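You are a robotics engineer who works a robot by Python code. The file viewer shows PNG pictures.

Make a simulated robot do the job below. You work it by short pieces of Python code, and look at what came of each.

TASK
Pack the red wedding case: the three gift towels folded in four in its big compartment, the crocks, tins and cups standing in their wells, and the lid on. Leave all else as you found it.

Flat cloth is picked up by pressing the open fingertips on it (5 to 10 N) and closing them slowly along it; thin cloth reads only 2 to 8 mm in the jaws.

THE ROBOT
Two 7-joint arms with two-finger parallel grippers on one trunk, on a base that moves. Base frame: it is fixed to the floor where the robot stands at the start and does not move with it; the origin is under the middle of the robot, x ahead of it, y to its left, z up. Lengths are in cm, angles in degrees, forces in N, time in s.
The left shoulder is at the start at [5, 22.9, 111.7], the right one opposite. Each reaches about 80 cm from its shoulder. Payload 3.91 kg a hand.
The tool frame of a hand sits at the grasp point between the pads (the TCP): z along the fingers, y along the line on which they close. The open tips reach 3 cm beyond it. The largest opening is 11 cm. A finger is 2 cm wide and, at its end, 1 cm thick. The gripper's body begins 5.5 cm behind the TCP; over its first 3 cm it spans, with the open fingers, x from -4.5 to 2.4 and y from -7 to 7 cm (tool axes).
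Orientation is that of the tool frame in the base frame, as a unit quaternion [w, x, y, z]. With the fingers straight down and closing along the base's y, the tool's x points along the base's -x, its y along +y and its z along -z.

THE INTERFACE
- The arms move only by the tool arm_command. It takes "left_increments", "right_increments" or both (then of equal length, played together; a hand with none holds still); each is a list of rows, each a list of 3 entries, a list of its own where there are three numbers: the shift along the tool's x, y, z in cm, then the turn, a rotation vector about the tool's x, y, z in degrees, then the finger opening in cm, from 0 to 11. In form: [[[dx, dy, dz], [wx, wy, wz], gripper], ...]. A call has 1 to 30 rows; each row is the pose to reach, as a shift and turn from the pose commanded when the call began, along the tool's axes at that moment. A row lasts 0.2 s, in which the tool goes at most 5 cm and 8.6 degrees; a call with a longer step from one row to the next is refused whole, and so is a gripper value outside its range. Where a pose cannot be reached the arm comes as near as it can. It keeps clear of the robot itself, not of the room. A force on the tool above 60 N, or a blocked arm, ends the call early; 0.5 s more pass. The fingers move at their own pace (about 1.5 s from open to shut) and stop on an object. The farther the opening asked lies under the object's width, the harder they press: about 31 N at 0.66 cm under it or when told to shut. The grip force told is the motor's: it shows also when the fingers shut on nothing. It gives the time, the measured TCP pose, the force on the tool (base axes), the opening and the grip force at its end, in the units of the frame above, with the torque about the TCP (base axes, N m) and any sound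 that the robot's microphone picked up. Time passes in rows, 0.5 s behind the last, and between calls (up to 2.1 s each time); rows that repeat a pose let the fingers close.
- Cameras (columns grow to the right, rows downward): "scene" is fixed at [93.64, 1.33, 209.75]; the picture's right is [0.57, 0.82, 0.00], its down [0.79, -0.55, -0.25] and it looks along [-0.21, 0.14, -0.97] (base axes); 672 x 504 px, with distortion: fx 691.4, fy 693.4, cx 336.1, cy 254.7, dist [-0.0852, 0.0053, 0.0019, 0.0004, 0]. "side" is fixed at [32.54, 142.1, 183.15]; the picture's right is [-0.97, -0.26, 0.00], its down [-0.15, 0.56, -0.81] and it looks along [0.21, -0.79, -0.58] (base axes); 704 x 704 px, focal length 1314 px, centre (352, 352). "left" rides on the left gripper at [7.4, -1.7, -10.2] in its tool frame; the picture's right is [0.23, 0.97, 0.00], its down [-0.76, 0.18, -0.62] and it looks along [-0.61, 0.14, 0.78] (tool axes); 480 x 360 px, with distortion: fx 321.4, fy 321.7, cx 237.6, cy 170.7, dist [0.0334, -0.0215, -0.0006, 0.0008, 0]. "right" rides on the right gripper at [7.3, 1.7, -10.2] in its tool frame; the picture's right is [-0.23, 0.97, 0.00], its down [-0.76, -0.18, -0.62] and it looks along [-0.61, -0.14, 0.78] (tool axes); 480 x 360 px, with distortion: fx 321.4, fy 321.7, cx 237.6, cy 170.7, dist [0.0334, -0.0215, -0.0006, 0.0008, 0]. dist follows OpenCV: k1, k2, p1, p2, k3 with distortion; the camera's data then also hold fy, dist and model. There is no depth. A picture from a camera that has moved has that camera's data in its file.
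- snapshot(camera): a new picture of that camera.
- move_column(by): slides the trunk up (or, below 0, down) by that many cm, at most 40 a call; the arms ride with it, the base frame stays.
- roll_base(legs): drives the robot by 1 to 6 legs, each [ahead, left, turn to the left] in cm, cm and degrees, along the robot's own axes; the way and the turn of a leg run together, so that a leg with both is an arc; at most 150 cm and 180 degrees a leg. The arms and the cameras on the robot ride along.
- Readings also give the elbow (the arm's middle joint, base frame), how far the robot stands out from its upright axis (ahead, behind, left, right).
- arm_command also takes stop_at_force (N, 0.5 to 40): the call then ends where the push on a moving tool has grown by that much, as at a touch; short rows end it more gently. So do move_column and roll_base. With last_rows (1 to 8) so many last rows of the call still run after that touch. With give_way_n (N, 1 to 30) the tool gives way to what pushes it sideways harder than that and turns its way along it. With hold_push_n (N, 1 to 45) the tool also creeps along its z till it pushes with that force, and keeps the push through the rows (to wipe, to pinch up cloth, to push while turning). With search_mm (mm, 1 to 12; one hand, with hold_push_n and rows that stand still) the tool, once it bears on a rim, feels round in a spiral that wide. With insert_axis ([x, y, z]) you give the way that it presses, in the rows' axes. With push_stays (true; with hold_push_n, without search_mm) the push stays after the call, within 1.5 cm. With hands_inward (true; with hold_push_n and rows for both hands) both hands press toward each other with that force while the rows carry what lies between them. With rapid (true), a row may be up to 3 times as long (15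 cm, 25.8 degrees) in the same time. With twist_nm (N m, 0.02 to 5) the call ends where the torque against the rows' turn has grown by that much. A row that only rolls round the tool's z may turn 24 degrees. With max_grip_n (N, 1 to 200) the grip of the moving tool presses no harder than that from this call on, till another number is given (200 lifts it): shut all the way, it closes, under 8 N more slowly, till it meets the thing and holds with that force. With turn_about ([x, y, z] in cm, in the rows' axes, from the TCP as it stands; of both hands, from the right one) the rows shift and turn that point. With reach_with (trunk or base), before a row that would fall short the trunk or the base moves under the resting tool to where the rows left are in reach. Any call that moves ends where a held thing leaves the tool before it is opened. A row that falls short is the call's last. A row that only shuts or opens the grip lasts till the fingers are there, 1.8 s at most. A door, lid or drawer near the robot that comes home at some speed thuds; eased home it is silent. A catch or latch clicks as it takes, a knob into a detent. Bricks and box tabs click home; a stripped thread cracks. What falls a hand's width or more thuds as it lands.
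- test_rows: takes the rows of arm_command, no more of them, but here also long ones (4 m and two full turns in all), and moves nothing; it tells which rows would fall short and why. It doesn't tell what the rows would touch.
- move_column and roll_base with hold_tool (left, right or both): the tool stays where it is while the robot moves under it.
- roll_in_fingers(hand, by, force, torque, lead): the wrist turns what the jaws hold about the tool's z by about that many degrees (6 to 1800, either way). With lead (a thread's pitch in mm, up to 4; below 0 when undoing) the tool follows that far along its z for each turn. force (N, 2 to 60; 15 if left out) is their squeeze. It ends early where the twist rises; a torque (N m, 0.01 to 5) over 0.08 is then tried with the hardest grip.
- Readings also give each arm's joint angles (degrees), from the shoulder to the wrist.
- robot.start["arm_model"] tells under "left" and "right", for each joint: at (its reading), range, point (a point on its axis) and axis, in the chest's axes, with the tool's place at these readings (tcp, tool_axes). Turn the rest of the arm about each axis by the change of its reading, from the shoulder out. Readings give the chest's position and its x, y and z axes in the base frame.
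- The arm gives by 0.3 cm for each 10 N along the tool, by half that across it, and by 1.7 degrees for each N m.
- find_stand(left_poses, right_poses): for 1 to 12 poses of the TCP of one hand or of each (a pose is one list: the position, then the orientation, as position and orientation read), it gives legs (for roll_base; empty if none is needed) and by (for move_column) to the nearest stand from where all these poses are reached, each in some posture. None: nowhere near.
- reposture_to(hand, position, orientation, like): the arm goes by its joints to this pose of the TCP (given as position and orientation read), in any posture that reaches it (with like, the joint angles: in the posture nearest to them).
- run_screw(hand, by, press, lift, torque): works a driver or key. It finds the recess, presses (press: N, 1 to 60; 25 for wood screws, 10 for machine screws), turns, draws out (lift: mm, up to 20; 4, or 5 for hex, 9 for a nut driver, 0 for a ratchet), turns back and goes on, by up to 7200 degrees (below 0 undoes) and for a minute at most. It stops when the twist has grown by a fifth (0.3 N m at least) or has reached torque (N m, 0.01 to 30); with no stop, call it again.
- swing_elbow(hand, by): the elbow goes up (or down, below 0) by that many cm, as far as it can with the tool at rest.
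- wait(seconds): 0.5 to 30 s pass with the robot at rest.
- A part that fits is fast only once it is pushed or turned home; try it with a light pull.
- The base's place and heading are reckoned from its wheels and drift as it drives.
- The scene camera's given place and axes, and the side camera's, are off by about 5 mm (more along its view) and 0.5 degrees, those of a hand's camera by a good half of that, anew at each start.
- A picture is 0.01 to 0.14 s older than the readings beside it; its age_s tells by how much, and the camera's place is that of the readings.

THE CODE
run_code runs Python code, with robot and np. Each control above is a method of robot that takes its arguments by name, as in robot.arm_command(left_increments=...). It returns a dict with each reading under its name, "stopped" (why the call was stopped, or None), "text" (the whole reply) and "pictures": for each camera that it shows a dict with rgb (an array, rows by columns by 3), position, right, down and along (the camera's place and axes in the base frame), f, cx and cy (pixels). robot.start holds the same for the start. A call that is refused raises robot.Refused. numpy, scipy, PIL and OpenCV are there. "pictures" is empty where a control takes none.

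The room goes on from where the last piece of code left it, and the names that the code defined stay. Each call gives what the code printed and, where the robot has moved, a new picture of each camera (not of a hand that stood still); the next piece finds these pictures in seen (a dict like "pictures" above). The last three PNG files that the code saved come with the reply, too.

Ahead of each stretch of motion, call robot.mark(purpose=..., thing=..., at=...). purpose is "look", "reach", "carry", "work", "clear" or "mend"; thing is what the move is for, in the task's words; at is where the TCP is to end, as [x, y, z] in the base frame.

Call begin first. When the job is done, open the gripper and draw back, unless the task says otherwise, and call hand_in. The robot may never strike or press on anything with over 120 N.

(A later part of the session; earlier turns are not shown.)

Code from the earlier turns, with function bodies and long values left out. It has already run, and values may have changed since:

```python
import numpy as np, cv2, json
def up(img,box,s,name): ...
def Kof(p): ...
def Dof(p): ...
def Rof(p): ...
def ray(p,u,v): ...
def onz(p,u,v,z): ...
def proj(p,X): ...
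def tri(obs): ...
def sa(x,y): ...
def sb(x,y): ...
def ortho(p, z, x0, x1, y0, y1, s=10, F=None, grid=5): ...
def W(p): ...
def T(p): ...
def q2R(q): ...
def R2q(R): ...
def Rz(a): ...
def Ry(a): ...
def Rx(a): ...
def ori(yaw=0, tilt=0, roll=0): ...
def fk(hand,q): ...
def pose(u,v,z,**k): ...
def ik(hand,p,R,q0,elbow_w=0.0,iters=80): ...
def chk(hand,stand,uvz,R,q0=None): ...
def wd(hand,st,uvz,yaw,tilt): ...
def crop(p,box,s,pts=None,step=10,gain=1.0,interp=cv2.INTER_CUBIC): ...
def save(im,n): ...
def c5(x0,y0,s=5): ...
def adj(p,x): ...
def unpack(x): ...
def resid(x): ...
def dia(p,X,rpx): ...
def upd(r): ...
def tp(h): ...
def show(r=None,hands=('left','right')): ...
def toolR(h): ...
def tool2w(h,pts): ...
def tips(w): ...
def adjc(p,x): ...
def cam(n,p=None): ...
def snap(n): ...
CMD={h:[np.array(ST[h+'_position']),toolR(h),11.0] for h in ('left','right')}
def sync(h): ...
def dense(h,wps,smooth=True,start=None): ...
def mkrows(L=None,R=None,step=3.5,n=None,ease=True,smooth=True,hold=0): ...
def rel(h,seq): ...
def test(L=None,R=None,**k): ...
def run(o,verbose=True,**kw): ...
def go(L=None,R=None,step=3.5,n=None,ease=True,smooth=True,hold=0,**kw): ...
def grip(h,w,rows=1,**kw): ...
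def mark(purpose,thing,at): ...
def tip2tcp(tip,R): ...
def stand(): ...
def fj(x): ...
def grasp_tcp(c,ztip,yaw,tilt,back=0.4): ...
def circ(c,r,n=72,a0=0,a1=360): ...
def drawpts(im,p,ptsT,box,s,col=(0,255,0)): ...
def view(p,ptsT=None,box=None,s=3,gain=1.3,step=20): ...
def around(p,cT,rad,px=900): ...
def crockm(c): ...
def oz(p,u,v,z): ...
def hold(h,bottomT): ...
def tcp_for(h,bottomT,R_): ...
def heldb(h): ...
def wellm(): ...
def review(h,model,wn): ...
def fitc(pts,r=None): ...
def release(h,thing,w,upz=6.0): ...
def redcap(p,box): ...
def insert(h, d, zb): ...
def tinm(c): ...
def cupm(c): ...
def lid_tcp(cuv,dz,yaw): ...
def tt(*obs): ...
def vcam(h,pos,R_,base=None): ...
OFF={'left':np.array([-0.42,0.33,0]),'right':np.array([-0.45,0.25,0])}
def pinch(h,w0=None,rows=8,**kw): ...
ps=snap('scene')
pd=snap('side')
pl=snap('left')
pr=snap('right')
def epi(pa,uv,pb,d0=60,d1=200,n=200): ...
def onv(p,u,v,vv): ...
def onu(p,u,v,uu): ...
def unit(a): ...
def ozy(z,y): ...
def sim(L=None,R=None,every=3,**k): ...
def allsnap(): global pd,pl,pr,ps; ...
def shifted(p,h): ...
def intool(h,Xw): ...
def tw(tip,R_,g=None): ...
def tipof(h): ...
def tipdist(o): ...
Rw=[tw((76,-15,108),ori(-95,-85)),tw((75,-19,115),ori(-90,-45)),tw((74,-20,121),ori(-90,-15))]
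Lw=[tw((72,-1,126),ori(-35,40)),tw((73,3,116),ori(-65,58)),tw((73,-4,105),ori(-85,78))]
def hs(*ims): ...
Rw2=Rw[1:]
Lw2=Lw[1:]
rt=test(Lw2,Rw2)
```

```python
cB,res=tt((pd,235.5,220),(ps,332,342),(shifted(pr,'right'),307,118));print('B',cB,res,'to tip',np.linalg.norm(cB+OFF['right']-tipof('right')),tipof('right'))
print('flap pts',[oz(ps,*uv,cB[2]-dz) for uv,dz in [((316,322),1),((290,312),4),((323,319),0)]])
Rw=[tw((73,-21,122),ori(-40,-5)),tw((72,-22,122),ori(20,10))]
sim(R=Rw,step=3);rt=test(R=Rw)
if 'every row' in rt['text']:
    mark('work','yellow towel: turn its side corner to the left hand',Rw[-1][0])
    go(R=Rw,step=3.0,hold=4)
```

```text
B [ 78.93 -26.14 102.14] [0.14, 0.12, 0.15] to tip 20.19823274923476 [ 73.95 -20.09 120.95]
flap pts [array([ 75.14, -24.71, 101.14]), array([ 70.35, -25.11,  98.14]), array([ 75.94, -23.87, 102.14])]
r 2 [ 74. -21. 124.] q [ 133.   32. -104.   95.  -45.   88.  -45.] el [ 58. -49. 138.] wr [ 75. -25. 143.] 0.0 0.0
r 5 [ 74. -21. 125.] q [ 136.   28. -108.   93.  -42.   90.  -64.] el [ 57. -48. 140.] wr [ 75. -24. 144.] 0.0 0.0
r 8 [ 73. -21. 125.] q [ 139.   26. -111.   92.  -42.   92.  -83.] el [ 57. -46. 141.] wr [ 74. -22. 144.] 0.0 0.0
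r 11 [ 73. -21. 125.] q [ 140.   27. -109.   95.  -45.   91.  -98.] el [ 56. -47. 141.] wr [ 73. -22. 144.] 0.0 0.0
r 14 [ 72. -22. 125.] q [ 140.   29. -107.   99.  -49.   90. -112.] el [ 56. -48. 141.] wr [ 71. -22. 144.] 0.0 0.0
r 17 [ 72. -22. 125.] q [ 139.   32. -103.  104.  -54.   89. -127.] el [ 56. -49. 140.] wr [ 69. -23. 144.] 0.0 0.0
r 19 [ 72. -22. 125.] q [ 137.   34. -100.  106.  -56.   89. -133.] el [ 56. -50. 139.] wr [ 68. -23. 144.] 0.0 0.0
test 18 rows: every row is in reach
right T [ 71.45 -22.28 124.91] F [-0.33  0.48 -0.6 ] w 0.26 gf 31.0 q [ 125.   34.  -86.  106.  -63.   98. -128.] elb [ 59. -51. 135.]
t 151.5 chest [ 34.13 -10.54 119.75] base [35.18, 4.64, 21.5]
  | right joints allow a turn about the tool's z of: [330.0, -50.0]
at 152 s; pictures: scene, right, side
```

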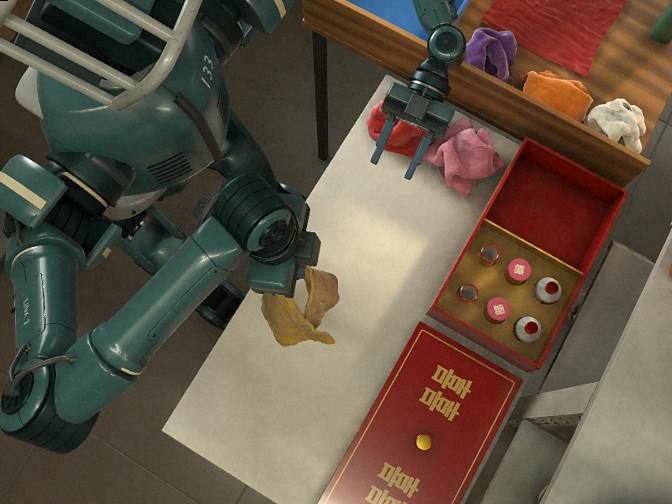

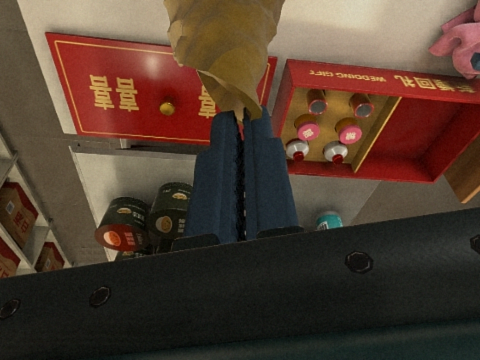

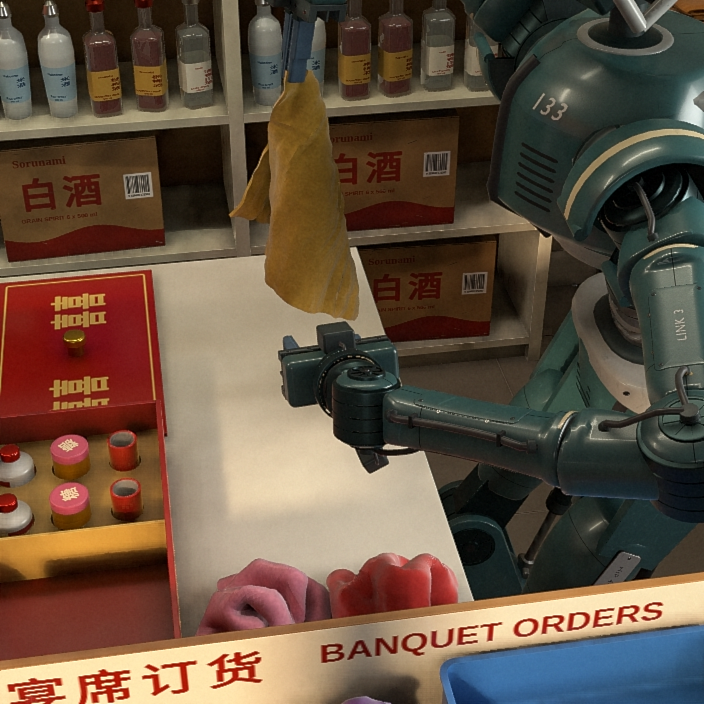

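```python
allsnap()
save(hs(crop(pd,(200,50,380,370),3,gain=1.4),crop(ps,(240,230,370,360),7,gain=1.3)),'a.png')
save(hs(crop(pr,(130,0,350,170),4.5,gain=1.6),crop(pl,(100,0,400,240),3,gain=1.7)),'b.png')
```

```text
at 153 s; pictures: a.png, b.png
```

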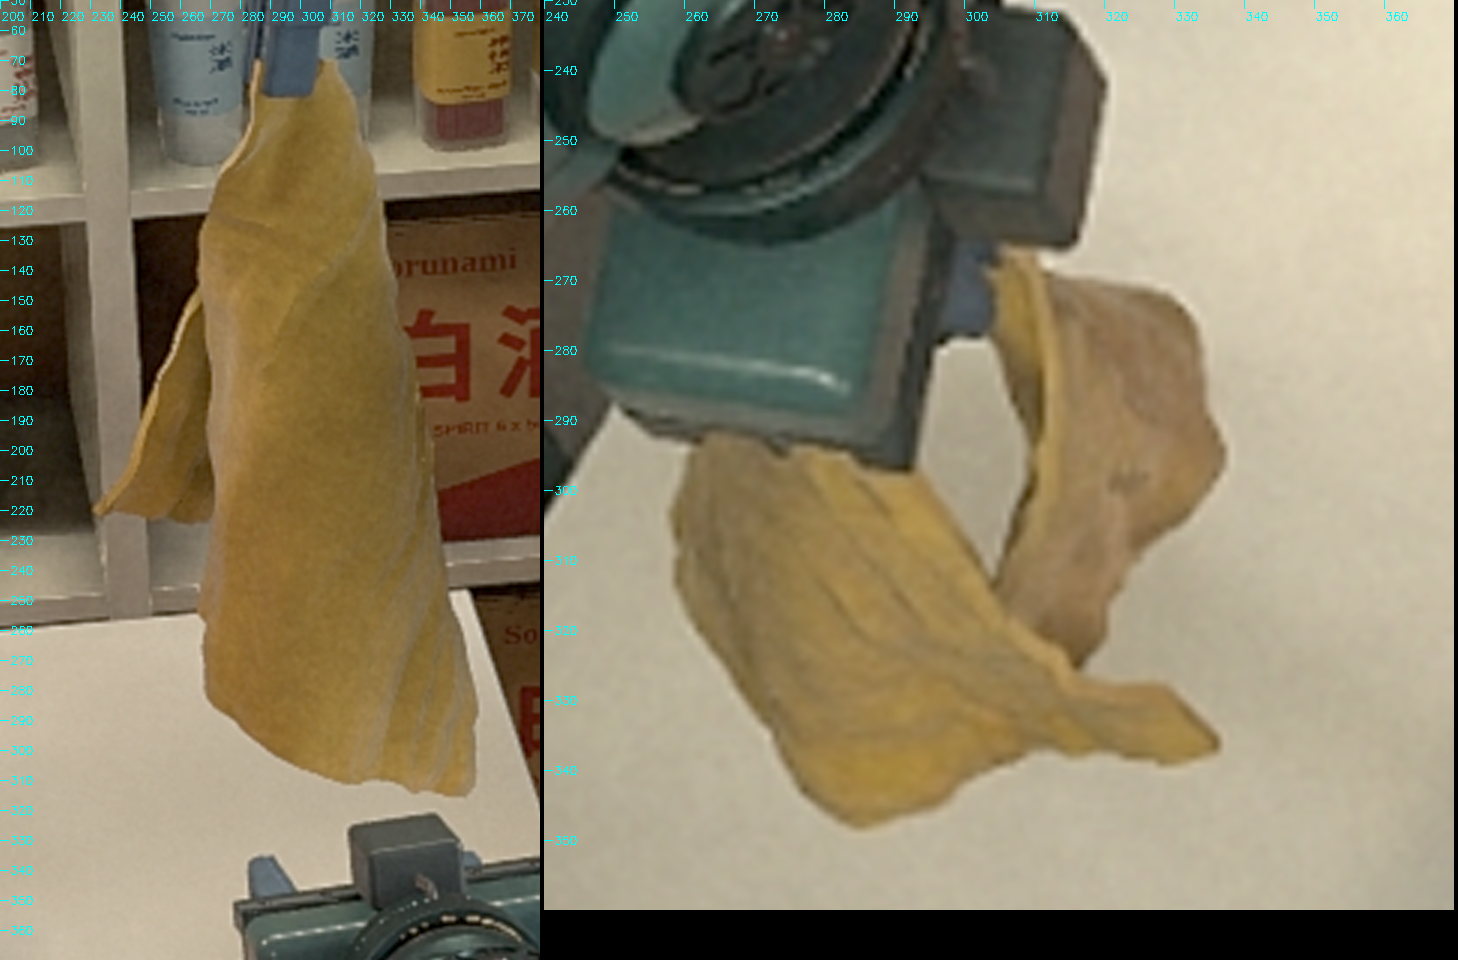

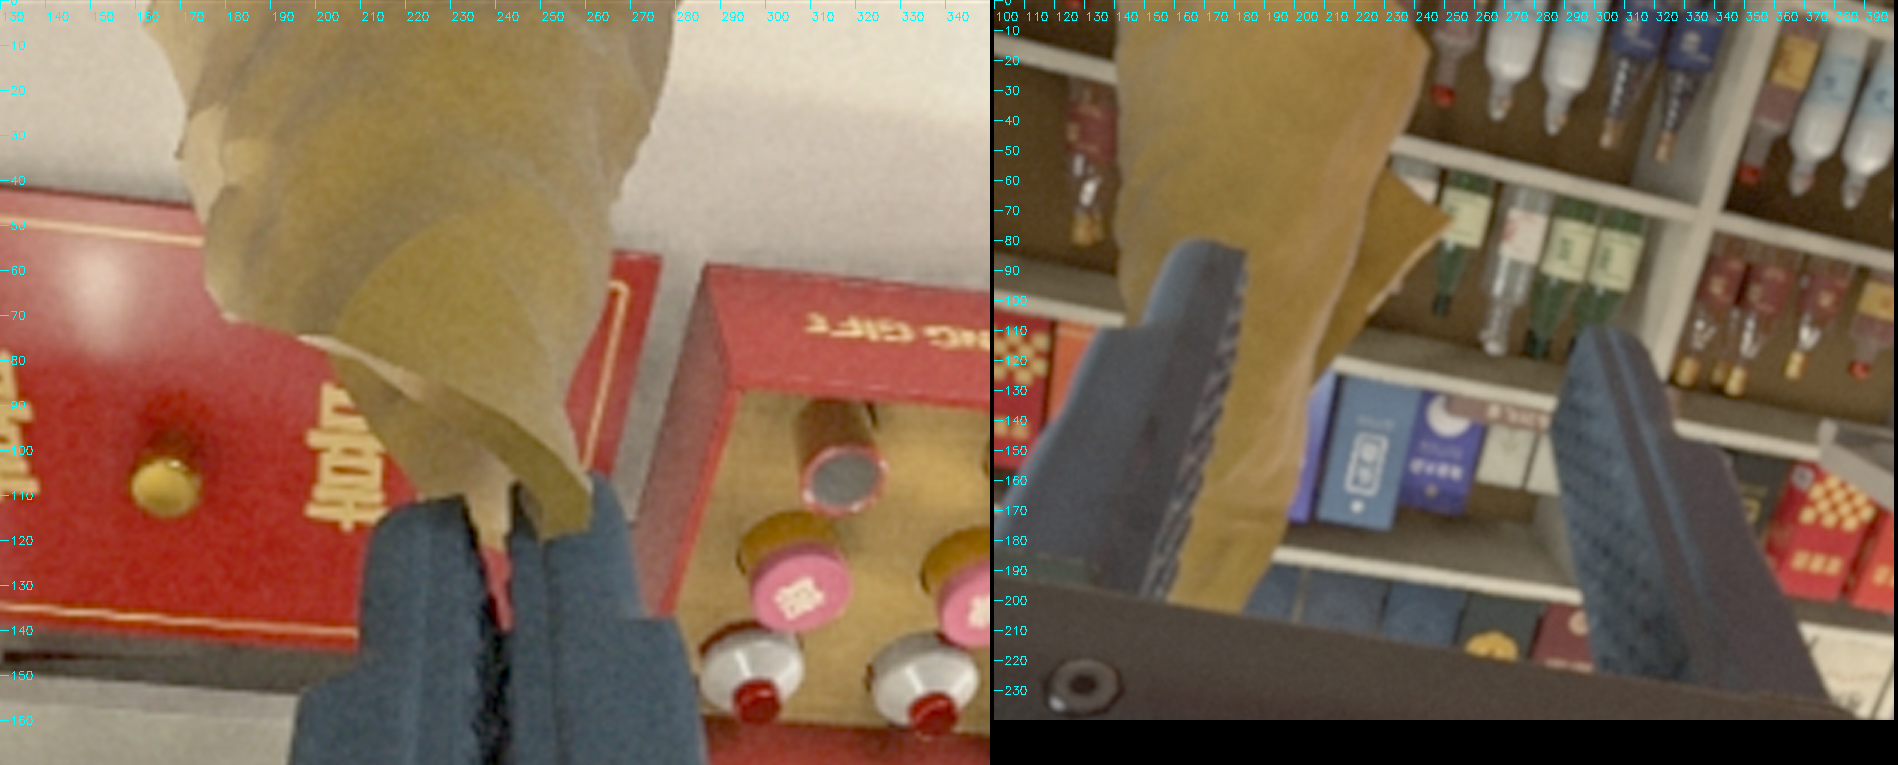

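```python
cB,res=tt((pd,231,221.5),(ps,336.5,336.5),(shifted(pl,'left'),253,71));print('B',cB,res,np.linalg.norm(cB+OFF['right']-tipof('right')))
Rw=[tw((70,-18,122),ori(62,10))]
RL=ori(-122,90);Lw=[((81,-4,103),RL,5.0)]
sim(Lw,Rw,step=3);rt=test(Lw,Rw)
```

```text
B [ 79.62 -25.14 102.34] [0.3, 0.46, 0.71] 21.089779738979164
l 2 [ 76.   3. 104.] q [ 21.  38. -13. 103. 118. -82. -64.] el [52. 30. 97.] wr [ 78.  21. 108.] 0.0 0.0
l 5 [ 79.  -2. 103.] q [ 39.  30. -31.  79. 129. -92. -77.] el [ 60.  26. 100.] wr [ 87.  15. 104.] 0.0 0.0
l 7 [ 81.  -4. 103.] q [ 48.  25. -41.  65. 136. -98. -85.] el [ 63.  23. 102.] wr [ 91.  12. 103.] 0.0 0.1
r 2 [ 71. -21. 125.] q [ 129.   34.  -90.  106.  -59.   93. -142.] el [ 58. -50. 137.] wr [ 68. -23. 144.] 0.0 0.0
r 5 [ 70. -19. 125.] q [ 116.   31.  -75.  105.  -63.  101. -154.] el [ 62. -49. 133.] wr [ 68. -22. 144.] 0.1 0.3
r 7 [ 70. -18. 125.] q [ 112.   29.  -69.  105.  -65.  104. -159.] el [ 63. -48. 131.] wr [ 68. -21. 144.] 0.1 0.6
test 7 rows: every row is in reach
at 153 s; pictures: scene, side
```

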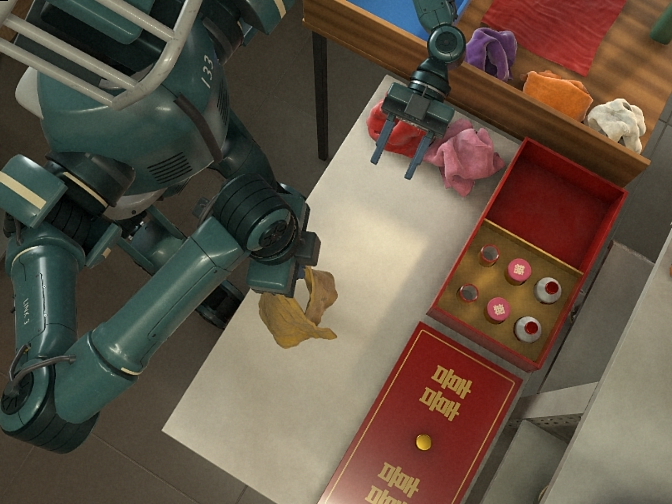

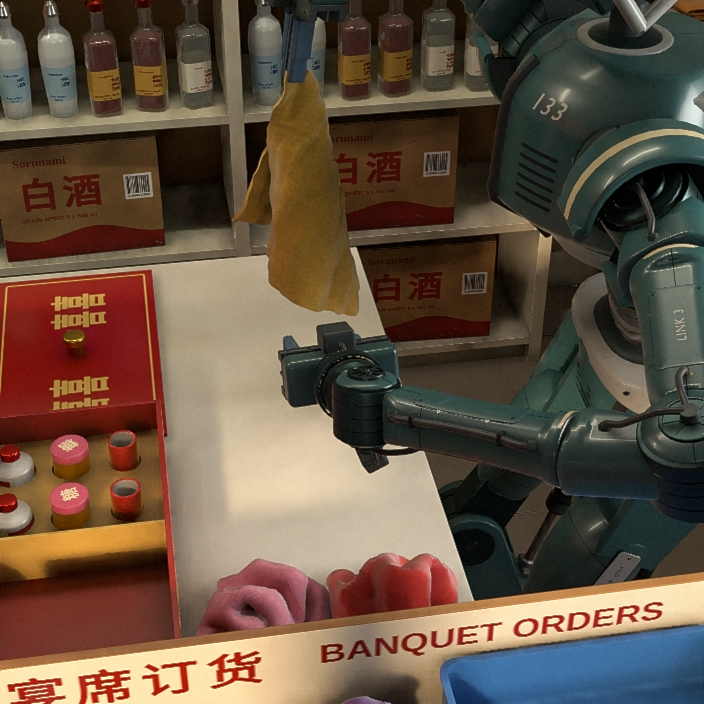

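```python
mark('reach','yellow towel: side corner',(78,-16,103))
go(Lw,Rw,step=2.6,hold=5)
```

```text
left T [ 81.09  -4.02 102.89] F [ 1.55 -0.71  1.1 ] w 4.99 gf 0.1 q [ 53.  29. -53.  65. 144. -94. -90.] elb [ 64.  25. 104.]
right T [ 69.66 -18.62 124.85] F [-0.45 -0.02 -0.8 ] w 0.26 gf 31.0 q [ 118.   31.  -77.  105.  -61.   98. -163.] elb [ 61. -49. 133.]
t 155.7 chest [ 34.12 -10.55 119.79] base [35.18, 4.64, 21.5]
  | left joints allow a turn about the tool's z of: [90.0, -270.0] | right joints allow a turn about the tool's z of: [360.0, -10.0]
at 156 s; pictures: scene, right, left, side
```

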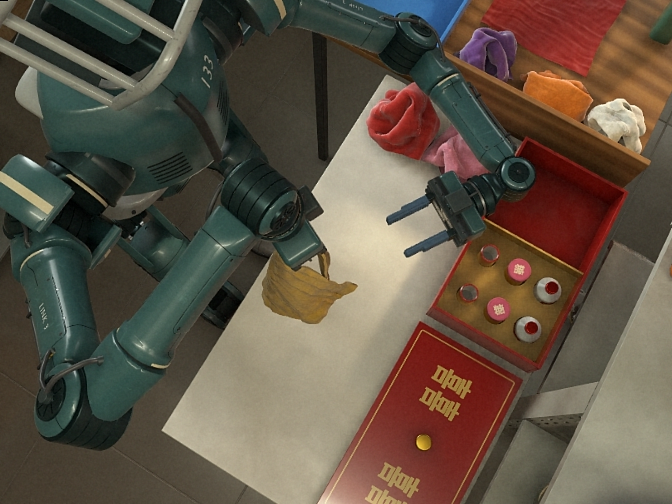

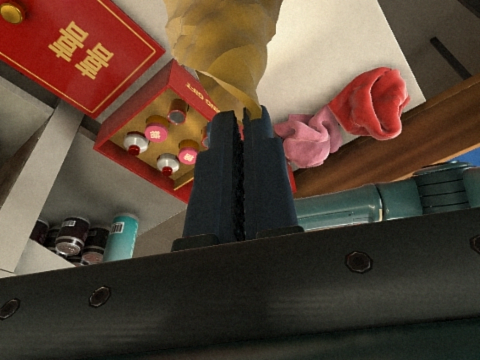

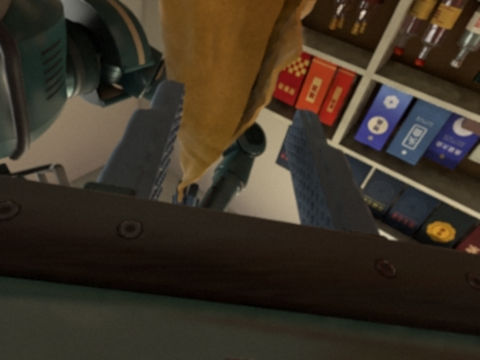

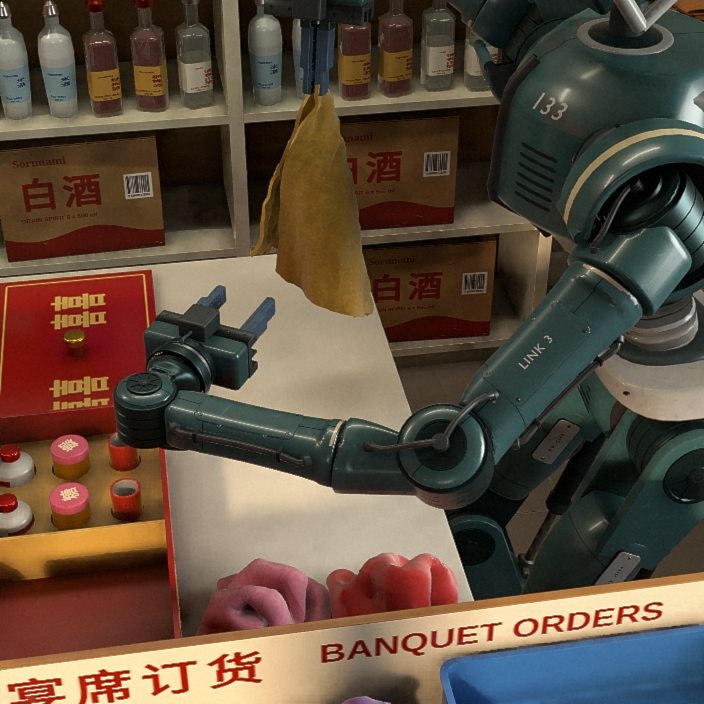

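```python
allsnap()
save(hs(crop(pd,(200,50,400,370),3,gain=1.4),crop(ps,(250,190,400,340),6,gain=1.3)),'a.png')
save(hs(crop(pr,(130,0,350,170),4,gain=1.6),crop(pl,(100,0,400,240),3.5,gain=1.7)),'b.png')
```

```text
at 157 s; pictures: a.png, b.png
```

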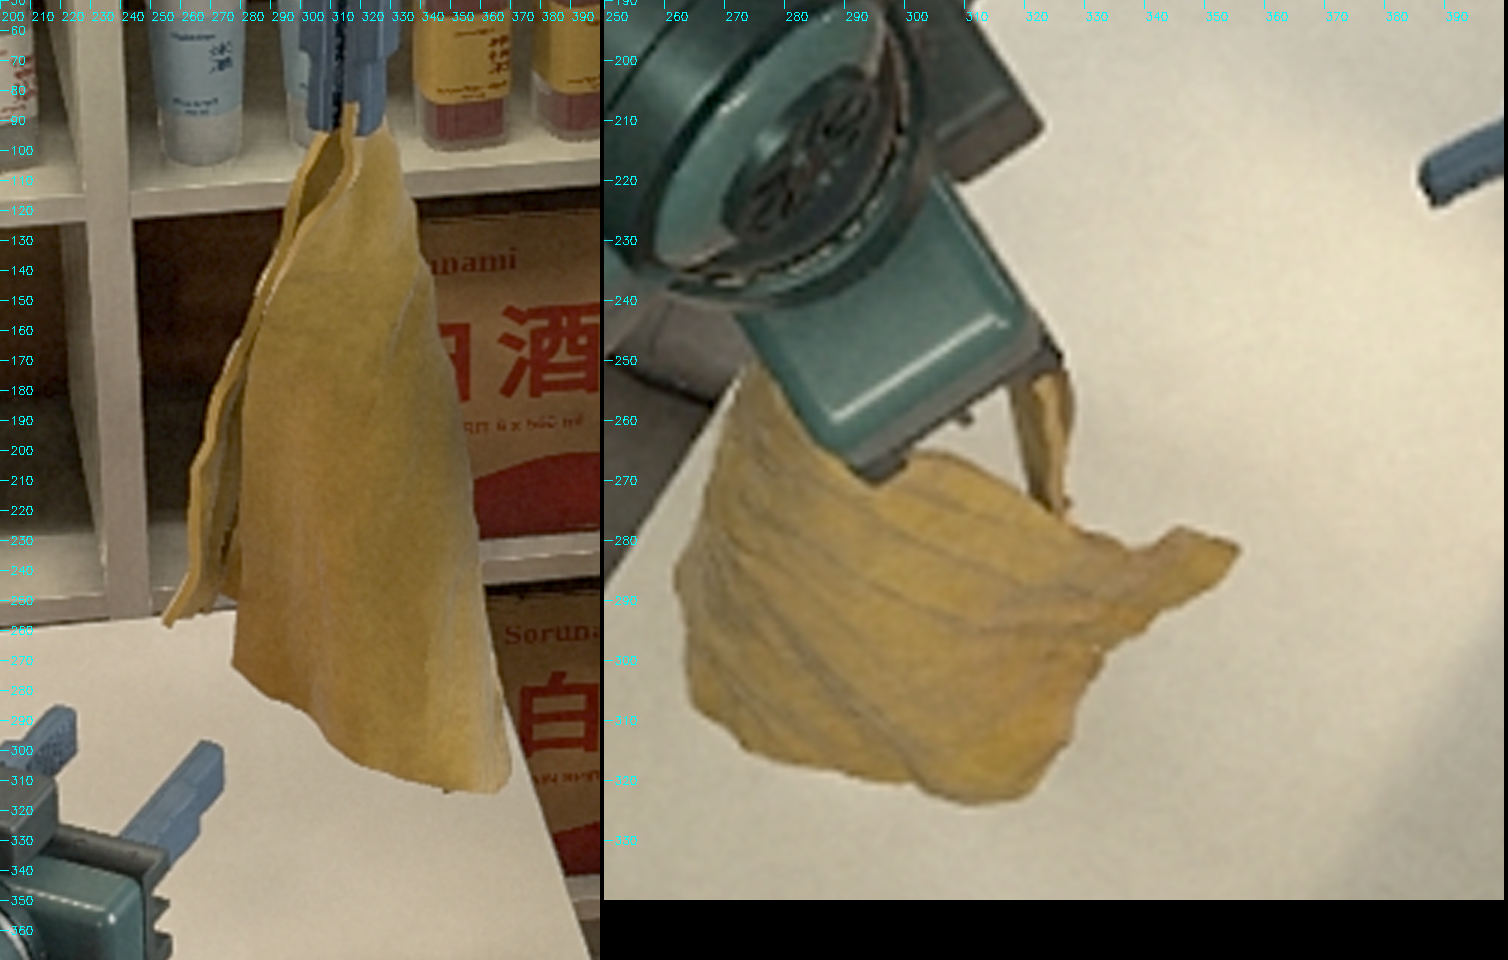

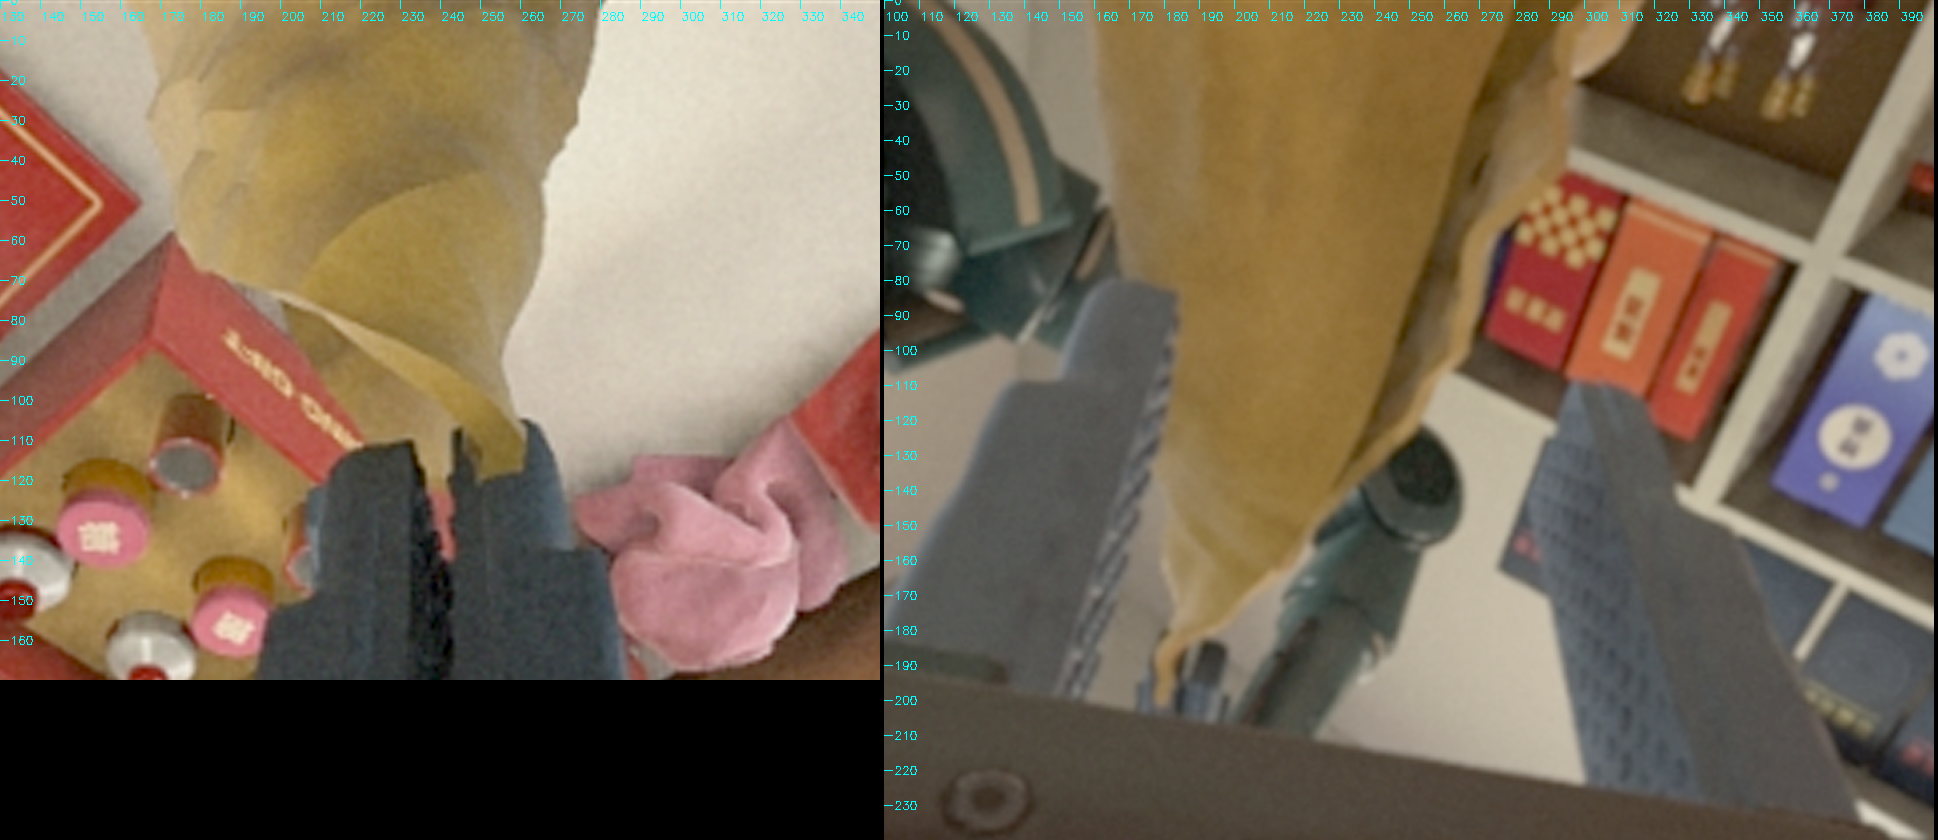

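```python
cB,res=tt((pd,255,258),(ps,356,281.5));print('B',cB,res,np.linalg.norm(cB+OFF['right']-tipof('right')))
print('edge up',tt((pd,265,244),(ps,346,278)),'edge in',tt((pd,272,251),(ps,333,298)))
RL=ozy((-0.45,-0.88,0.1),(0.85,-0.42,0.3))
gB=cB+OFF['left']-T(RL@np.array([0.8,0,0.3]));az=T(RL[:,2])
Lw=[(gB-5*az,RL,4.4),(gB,RL,3.6)]
sim(Lw,step=2);rt=test(Lw)
if 'every row' in rt['text']:
    mark('reach','yellow towel: side corner',gB)
    go(Lw,step=2.0)
    allsnap();save(hs(crop(pd,(200,180,340,320),5,gain=1.4),crop(ps,(310,230,400,320),8,gain=1.3)),'a.png');save(crop(pl,(140,0,340,200),4,gain=1.7),'b.png')
```

```text
B [ 77.44 -16.14 102.59] [0.02, 0.02] 20.689825525754422
edge up (array([ 76.03, -16.75, 104.02]), [0.13, 0.13]) edge in (array([ 75.26, -20.  , 100.98]), [0.22, 0.22])
l 2 [ 81.  -7. 103.] q [ 44.  21. -36.  68. 131. -94. -90.] el [ 62.  21. 100.] wr [ 90.  10. 102.] 0.0 0.0
l 5 [ 79. -11. 103.] q [ 38.  15. -31.  73. 125. -89. -97.] el [61. 18. 97.] wr [ 88.   5. 101.] 0.0 0.0
l 8 [ 77. -15. 103.] q [ 36.  10. -31.  78. 121. -85. -94.] el [60. 16. 96.] wr [ 86.   1. 101.] 0.0 0.0
test 6 rows: every row is in reach
left T [ 77.04 -15.4  103.15] F [ 1.72 -0.57  0.8 ] w 3.74 gf 0.1 q [  44.   20.  -50.   77.  138.  -75. -103.] elb [ 62.  20. 100.]
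t 159.2 chest [ 34.12 -10.55 119.8 ] base [35.18, 4.64, 21.5]
  | left joints allow a turn about the tool's z of: [80.0, -290.0]
at 159 s; pictures: scene, left, side, a.png, b.png
```

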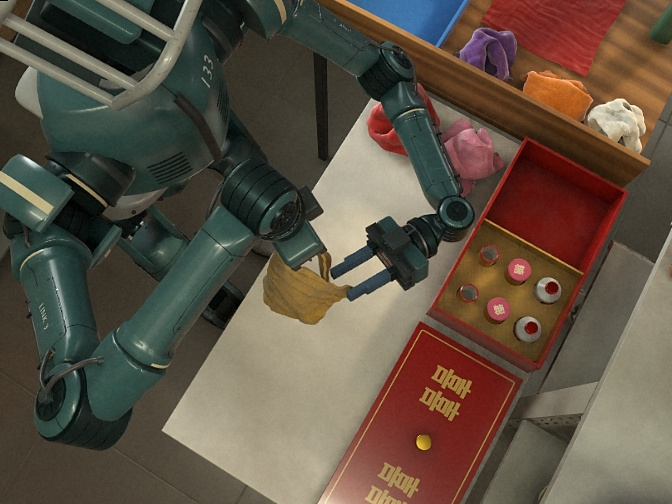

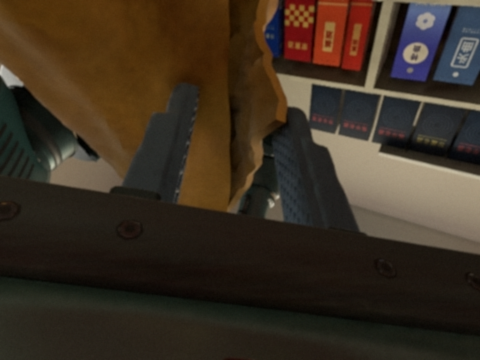

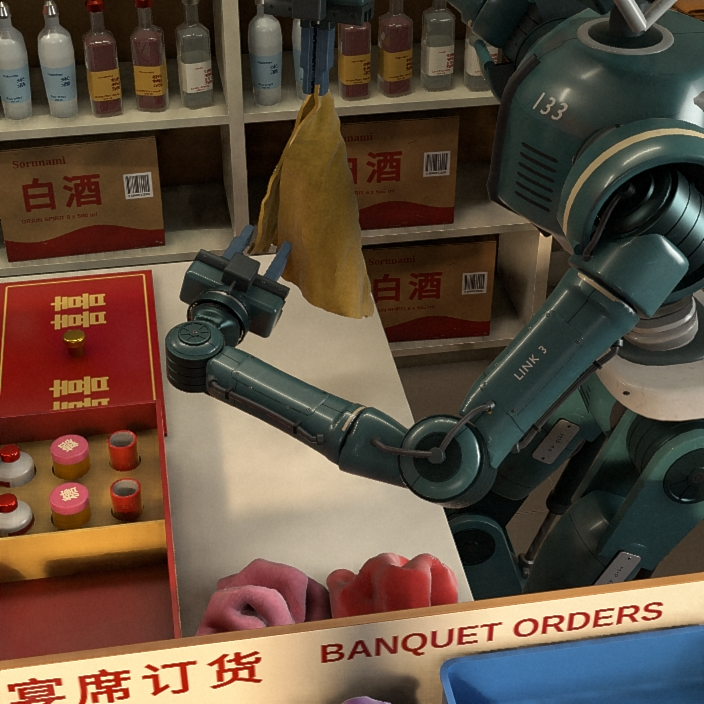

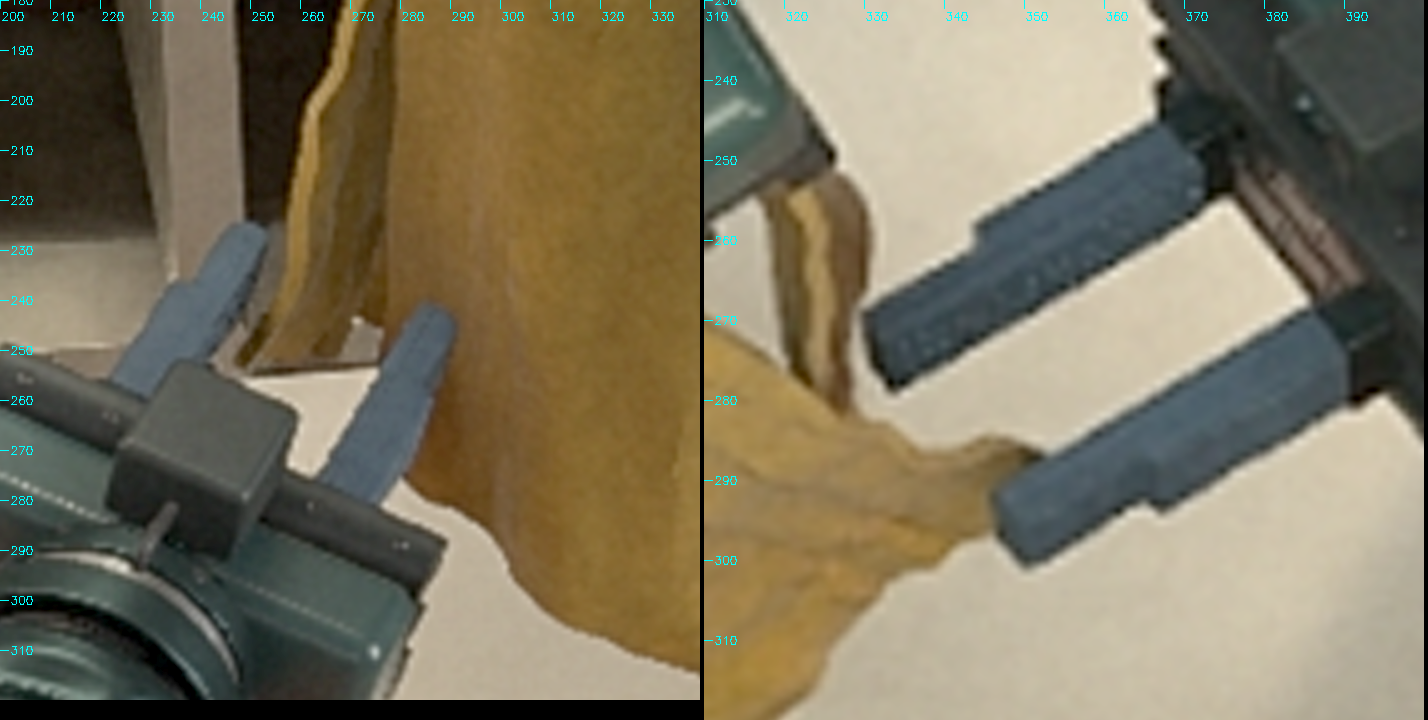

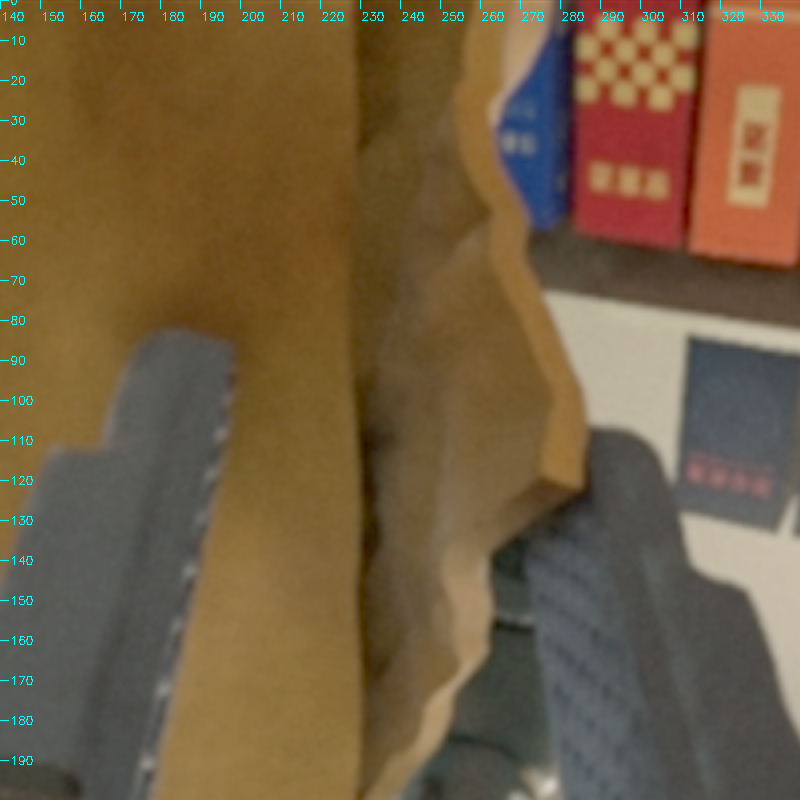

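```python
cB,res=tt((pd,248.5,253),(shifted(pl,'left'),281,122));print(cB,res,intool('left',cB))
allsnap();save(hs(crop(pd,(200,180,340,320),5,gain=1.4),crop(ps,(310,230,400,320),8,gain=1.3),crop(pl,(180,40,340,200),4,gain=1.7)),'a.png')
```

```text
[ 78.35 -17.49 102.62] [0.27, 0.27] [1.09 1.32 1.1 ]
at 159 s; pictures: none, as the robot has not moved
```

```python
mark('work','yellow towel: take the side corner',tp('left'))
g=T(CMD['left'][0]+CMD['left'][1]@np.array([0.8,0.9,0.8]))
go([(g,None,3.2)],step=0.8,verbose=False)
grip('left',0,max_grip_n=30)
allsnap();save(hs(crop(pd,(200,180,340,320),5,gain=1.4),crop(ps,(310,230,400,320),8,gain=1.3),crop(pl,(180,40,340,200),4,gain=1.7)),'a.png')
```

```text
left T [ 77.66 -16.62 102.84] F [ 1.68 -0.66  0.9 ] w 0.31 gf 30.7 q [  46.   18.  -51.   74.  139.  -75. -104.] elb [ 63.  19. 100.]
t 161.2 chest [ 34.13 -10.54 119.67] base [35.18, 4.64, 21.5]
  | left joints allow a turn about the tool's z of: [80.0, -290.0]
at 162 s; pictures: scene, left, side
```

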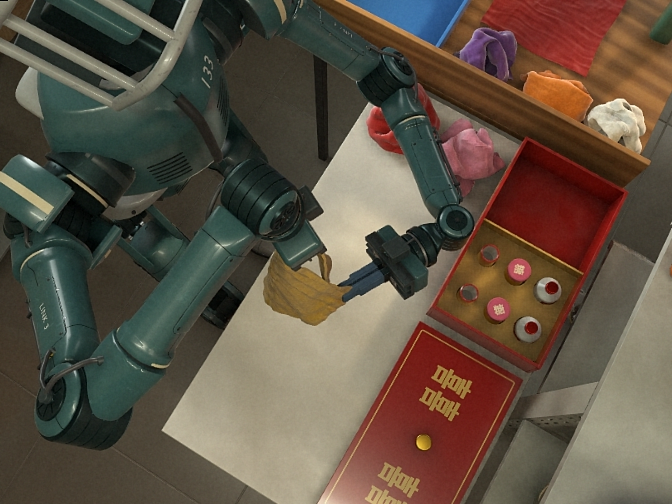

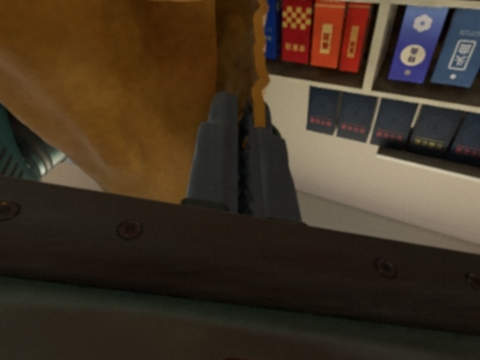

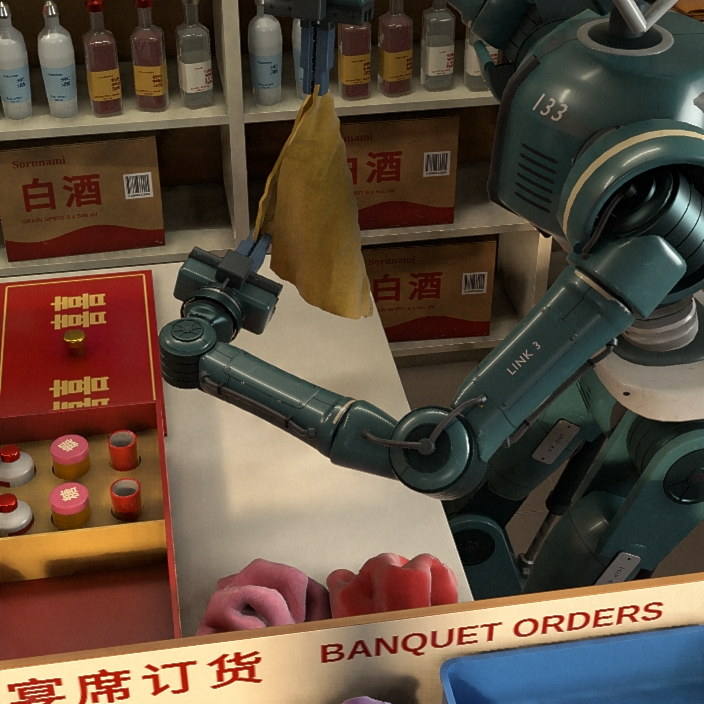

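```python
print(tipof('left'),tipof('right'))
Lw=[tw((77,-10,106),ozy((-0.25,-0.9,-0.35),(0.95,-0.25,0.15))),tw((75,-3.5,109.5),ori(-95,45)),tw((74,-1,112),ori(-90,20))]
Rw=[tw((70.5,-20.5,119),ori(62,10)),tw((72.5,-21.5,115.5),ori(60,10)),tw((74,-21.3,112),ori(58,10))]
print(tipdist(mkrows(Lw,Rw,step=2.4)));sim(Lw,Rw,step=2.4,every=4);rt=test(Lw,Rw)
if 'every row' in rt['text']:
    mark('work','yellow towel: spread it between the hands',Lw[-1][0])
    go(Lw,Rw,step=2.4,hold=4)
```

```text
[ 76.3  -19.28 103.14] [ 69.9  -18.16 121.92]
[19.5 18.9 18.4 18.  17.9 17.9 17.9 18.  18.2 18.4 18.7 18.9 19.1 19.3 19.5 19.8 20.1 20.2 20.3]
l 3 [ 78. -11. 105.] q [ 38.  21. -31.  90. 115. -81. -78.] el [60. 21. 98.] wr [ 84.   6. 108.] 0.0 0.0
l 7 [ 78.  -6. 108.] q [ 45.  34. -34. 102. 110. -79. -58.] el [ 61.  28. 102.] wr [ 82.  11. 116.] 0.0 0.0
l 11 [ 76.  -2. 111.] q [ 59.  48. -43. 112. 109. -78. -38.] el [ 61.  33. 110.] wr [ 77.  12. 123.] 0.0 0.0
l 15 [ 74.  -0. 114.] q [ 90.  53. -70. 115. 112. -80. -25.] el [ 62.  35. 120.] wr [ 75.   9. 130.] 0.0 0.0
l 18 [ 74.   0. 115.] q [107.  49. -86. 114. 115. -82. -20.] el [ 62.  33. 126.] wr [ 74.   7. 133.] 0.0 0.0
r 3 [ 70. -20. 123.] q [ 109.   32.  -68.  108.  -67.  104. -160.] el [ 63. -50. 129.] wr [ 68. -23. 142.] 0.2 0.7
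r 7 [ 70. -21. 121.] q [ 105.   34.  -67.  111.  -69.  104. -161.] el [ 63. -51. 127.] wr [ 69. -24. 140.] 0.2 0.8
r 11 [ 72. -22. 119.] q [ 101.   35.  -67.  111.  -74.  104. -161.] el [ 63. -51. 125.] wr [ 70. -25. 138.] 0.2 0.9
r 15 [ 73. -22. 117.] q [  97.   35.  -68.  111.  -78.  102. -161.] el [ 63. -51. 124.] wr [ 71. -25. 135.] 0.2 0.9
r 18 [ 74. -22. 115.] q [  95.   35.  -69.  111.  -81.  101. -161.] el [ 64. -51. 123.] wr [ 72. -24. 134.] 0.2 0.9
test 14 rows: every row is in reach
left T [ 74.1   -0.19 114.73] F [ 0.22 -8.9  -1.3 ] w 0.29 gf 31.1 q [ 91.  46. -67. 114. 107. -92. -16.] elb [ 64.  32. 121.]
right T [ 73.68 -21.54 114.91] F [-0.26  8.58  0.8 ] w 0.29 gf 31.1 q [ 108.   38.  -85.  111.  -73.   89. -166.] elb [ 61. -52. 128.]
t 167.4 chest [ 34.11 -10.52 119.74] base [35.18, 4.64, 21.5]
  | left joints allow a turn about the tool's z of: [160.0, -190.0] | right joints allow a turn about the tool's z of: [360.0, -10.0]
at 168 s; pictures: scene, right, left, side
```

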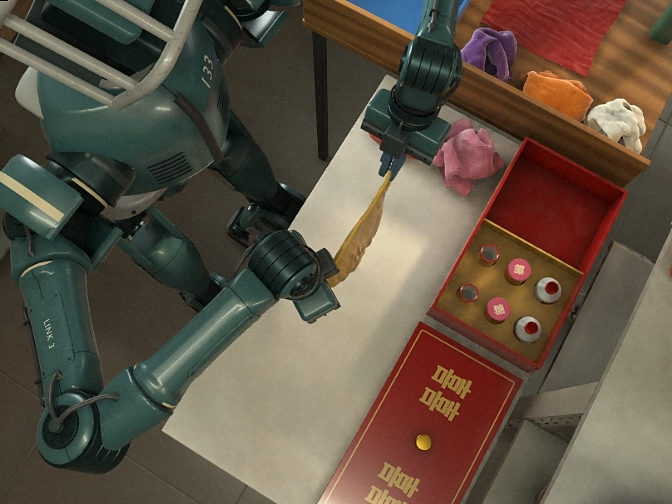

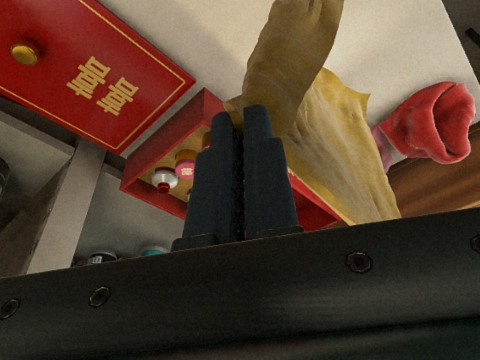

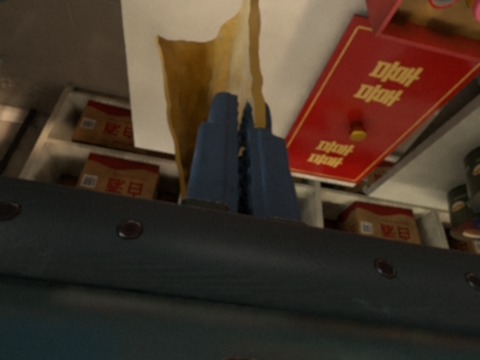

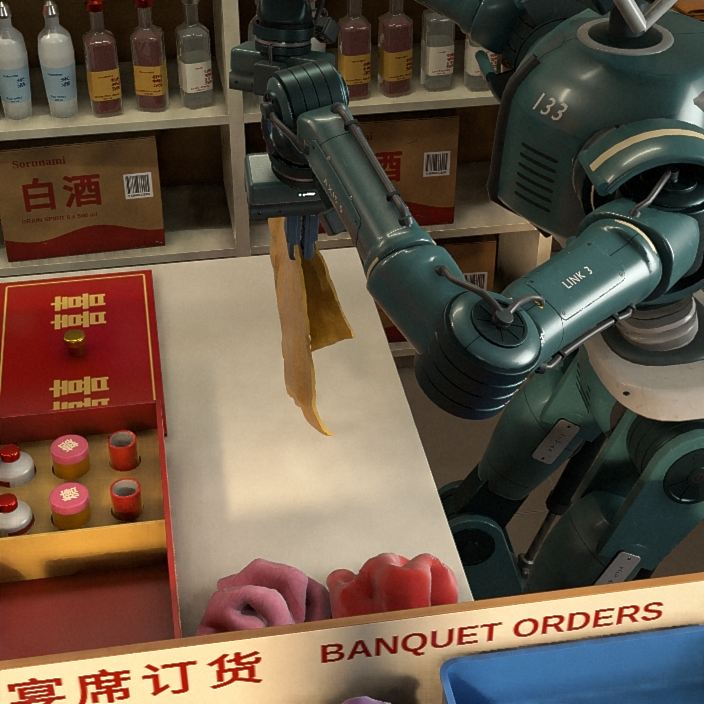

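```python
allsnap()
save(hs(crop(pd,(240,190,400,460),4,gain=1.4),crop(ps,(300,150,420,310),6.5,gain=1.3)),'a.png')
save(hs(crop(pr,(180,0,430,230),4,gain=1.6),crop(pl,(120,0,320,230),4,gain=1.7)),'b.png')
print(tipof('left'),tipof('right'))
```

```text
[ 74.09  -1.23 111.91] [ 73.95 -21.06 111.96]
at 168 s; pictures: a.png, b.png
```

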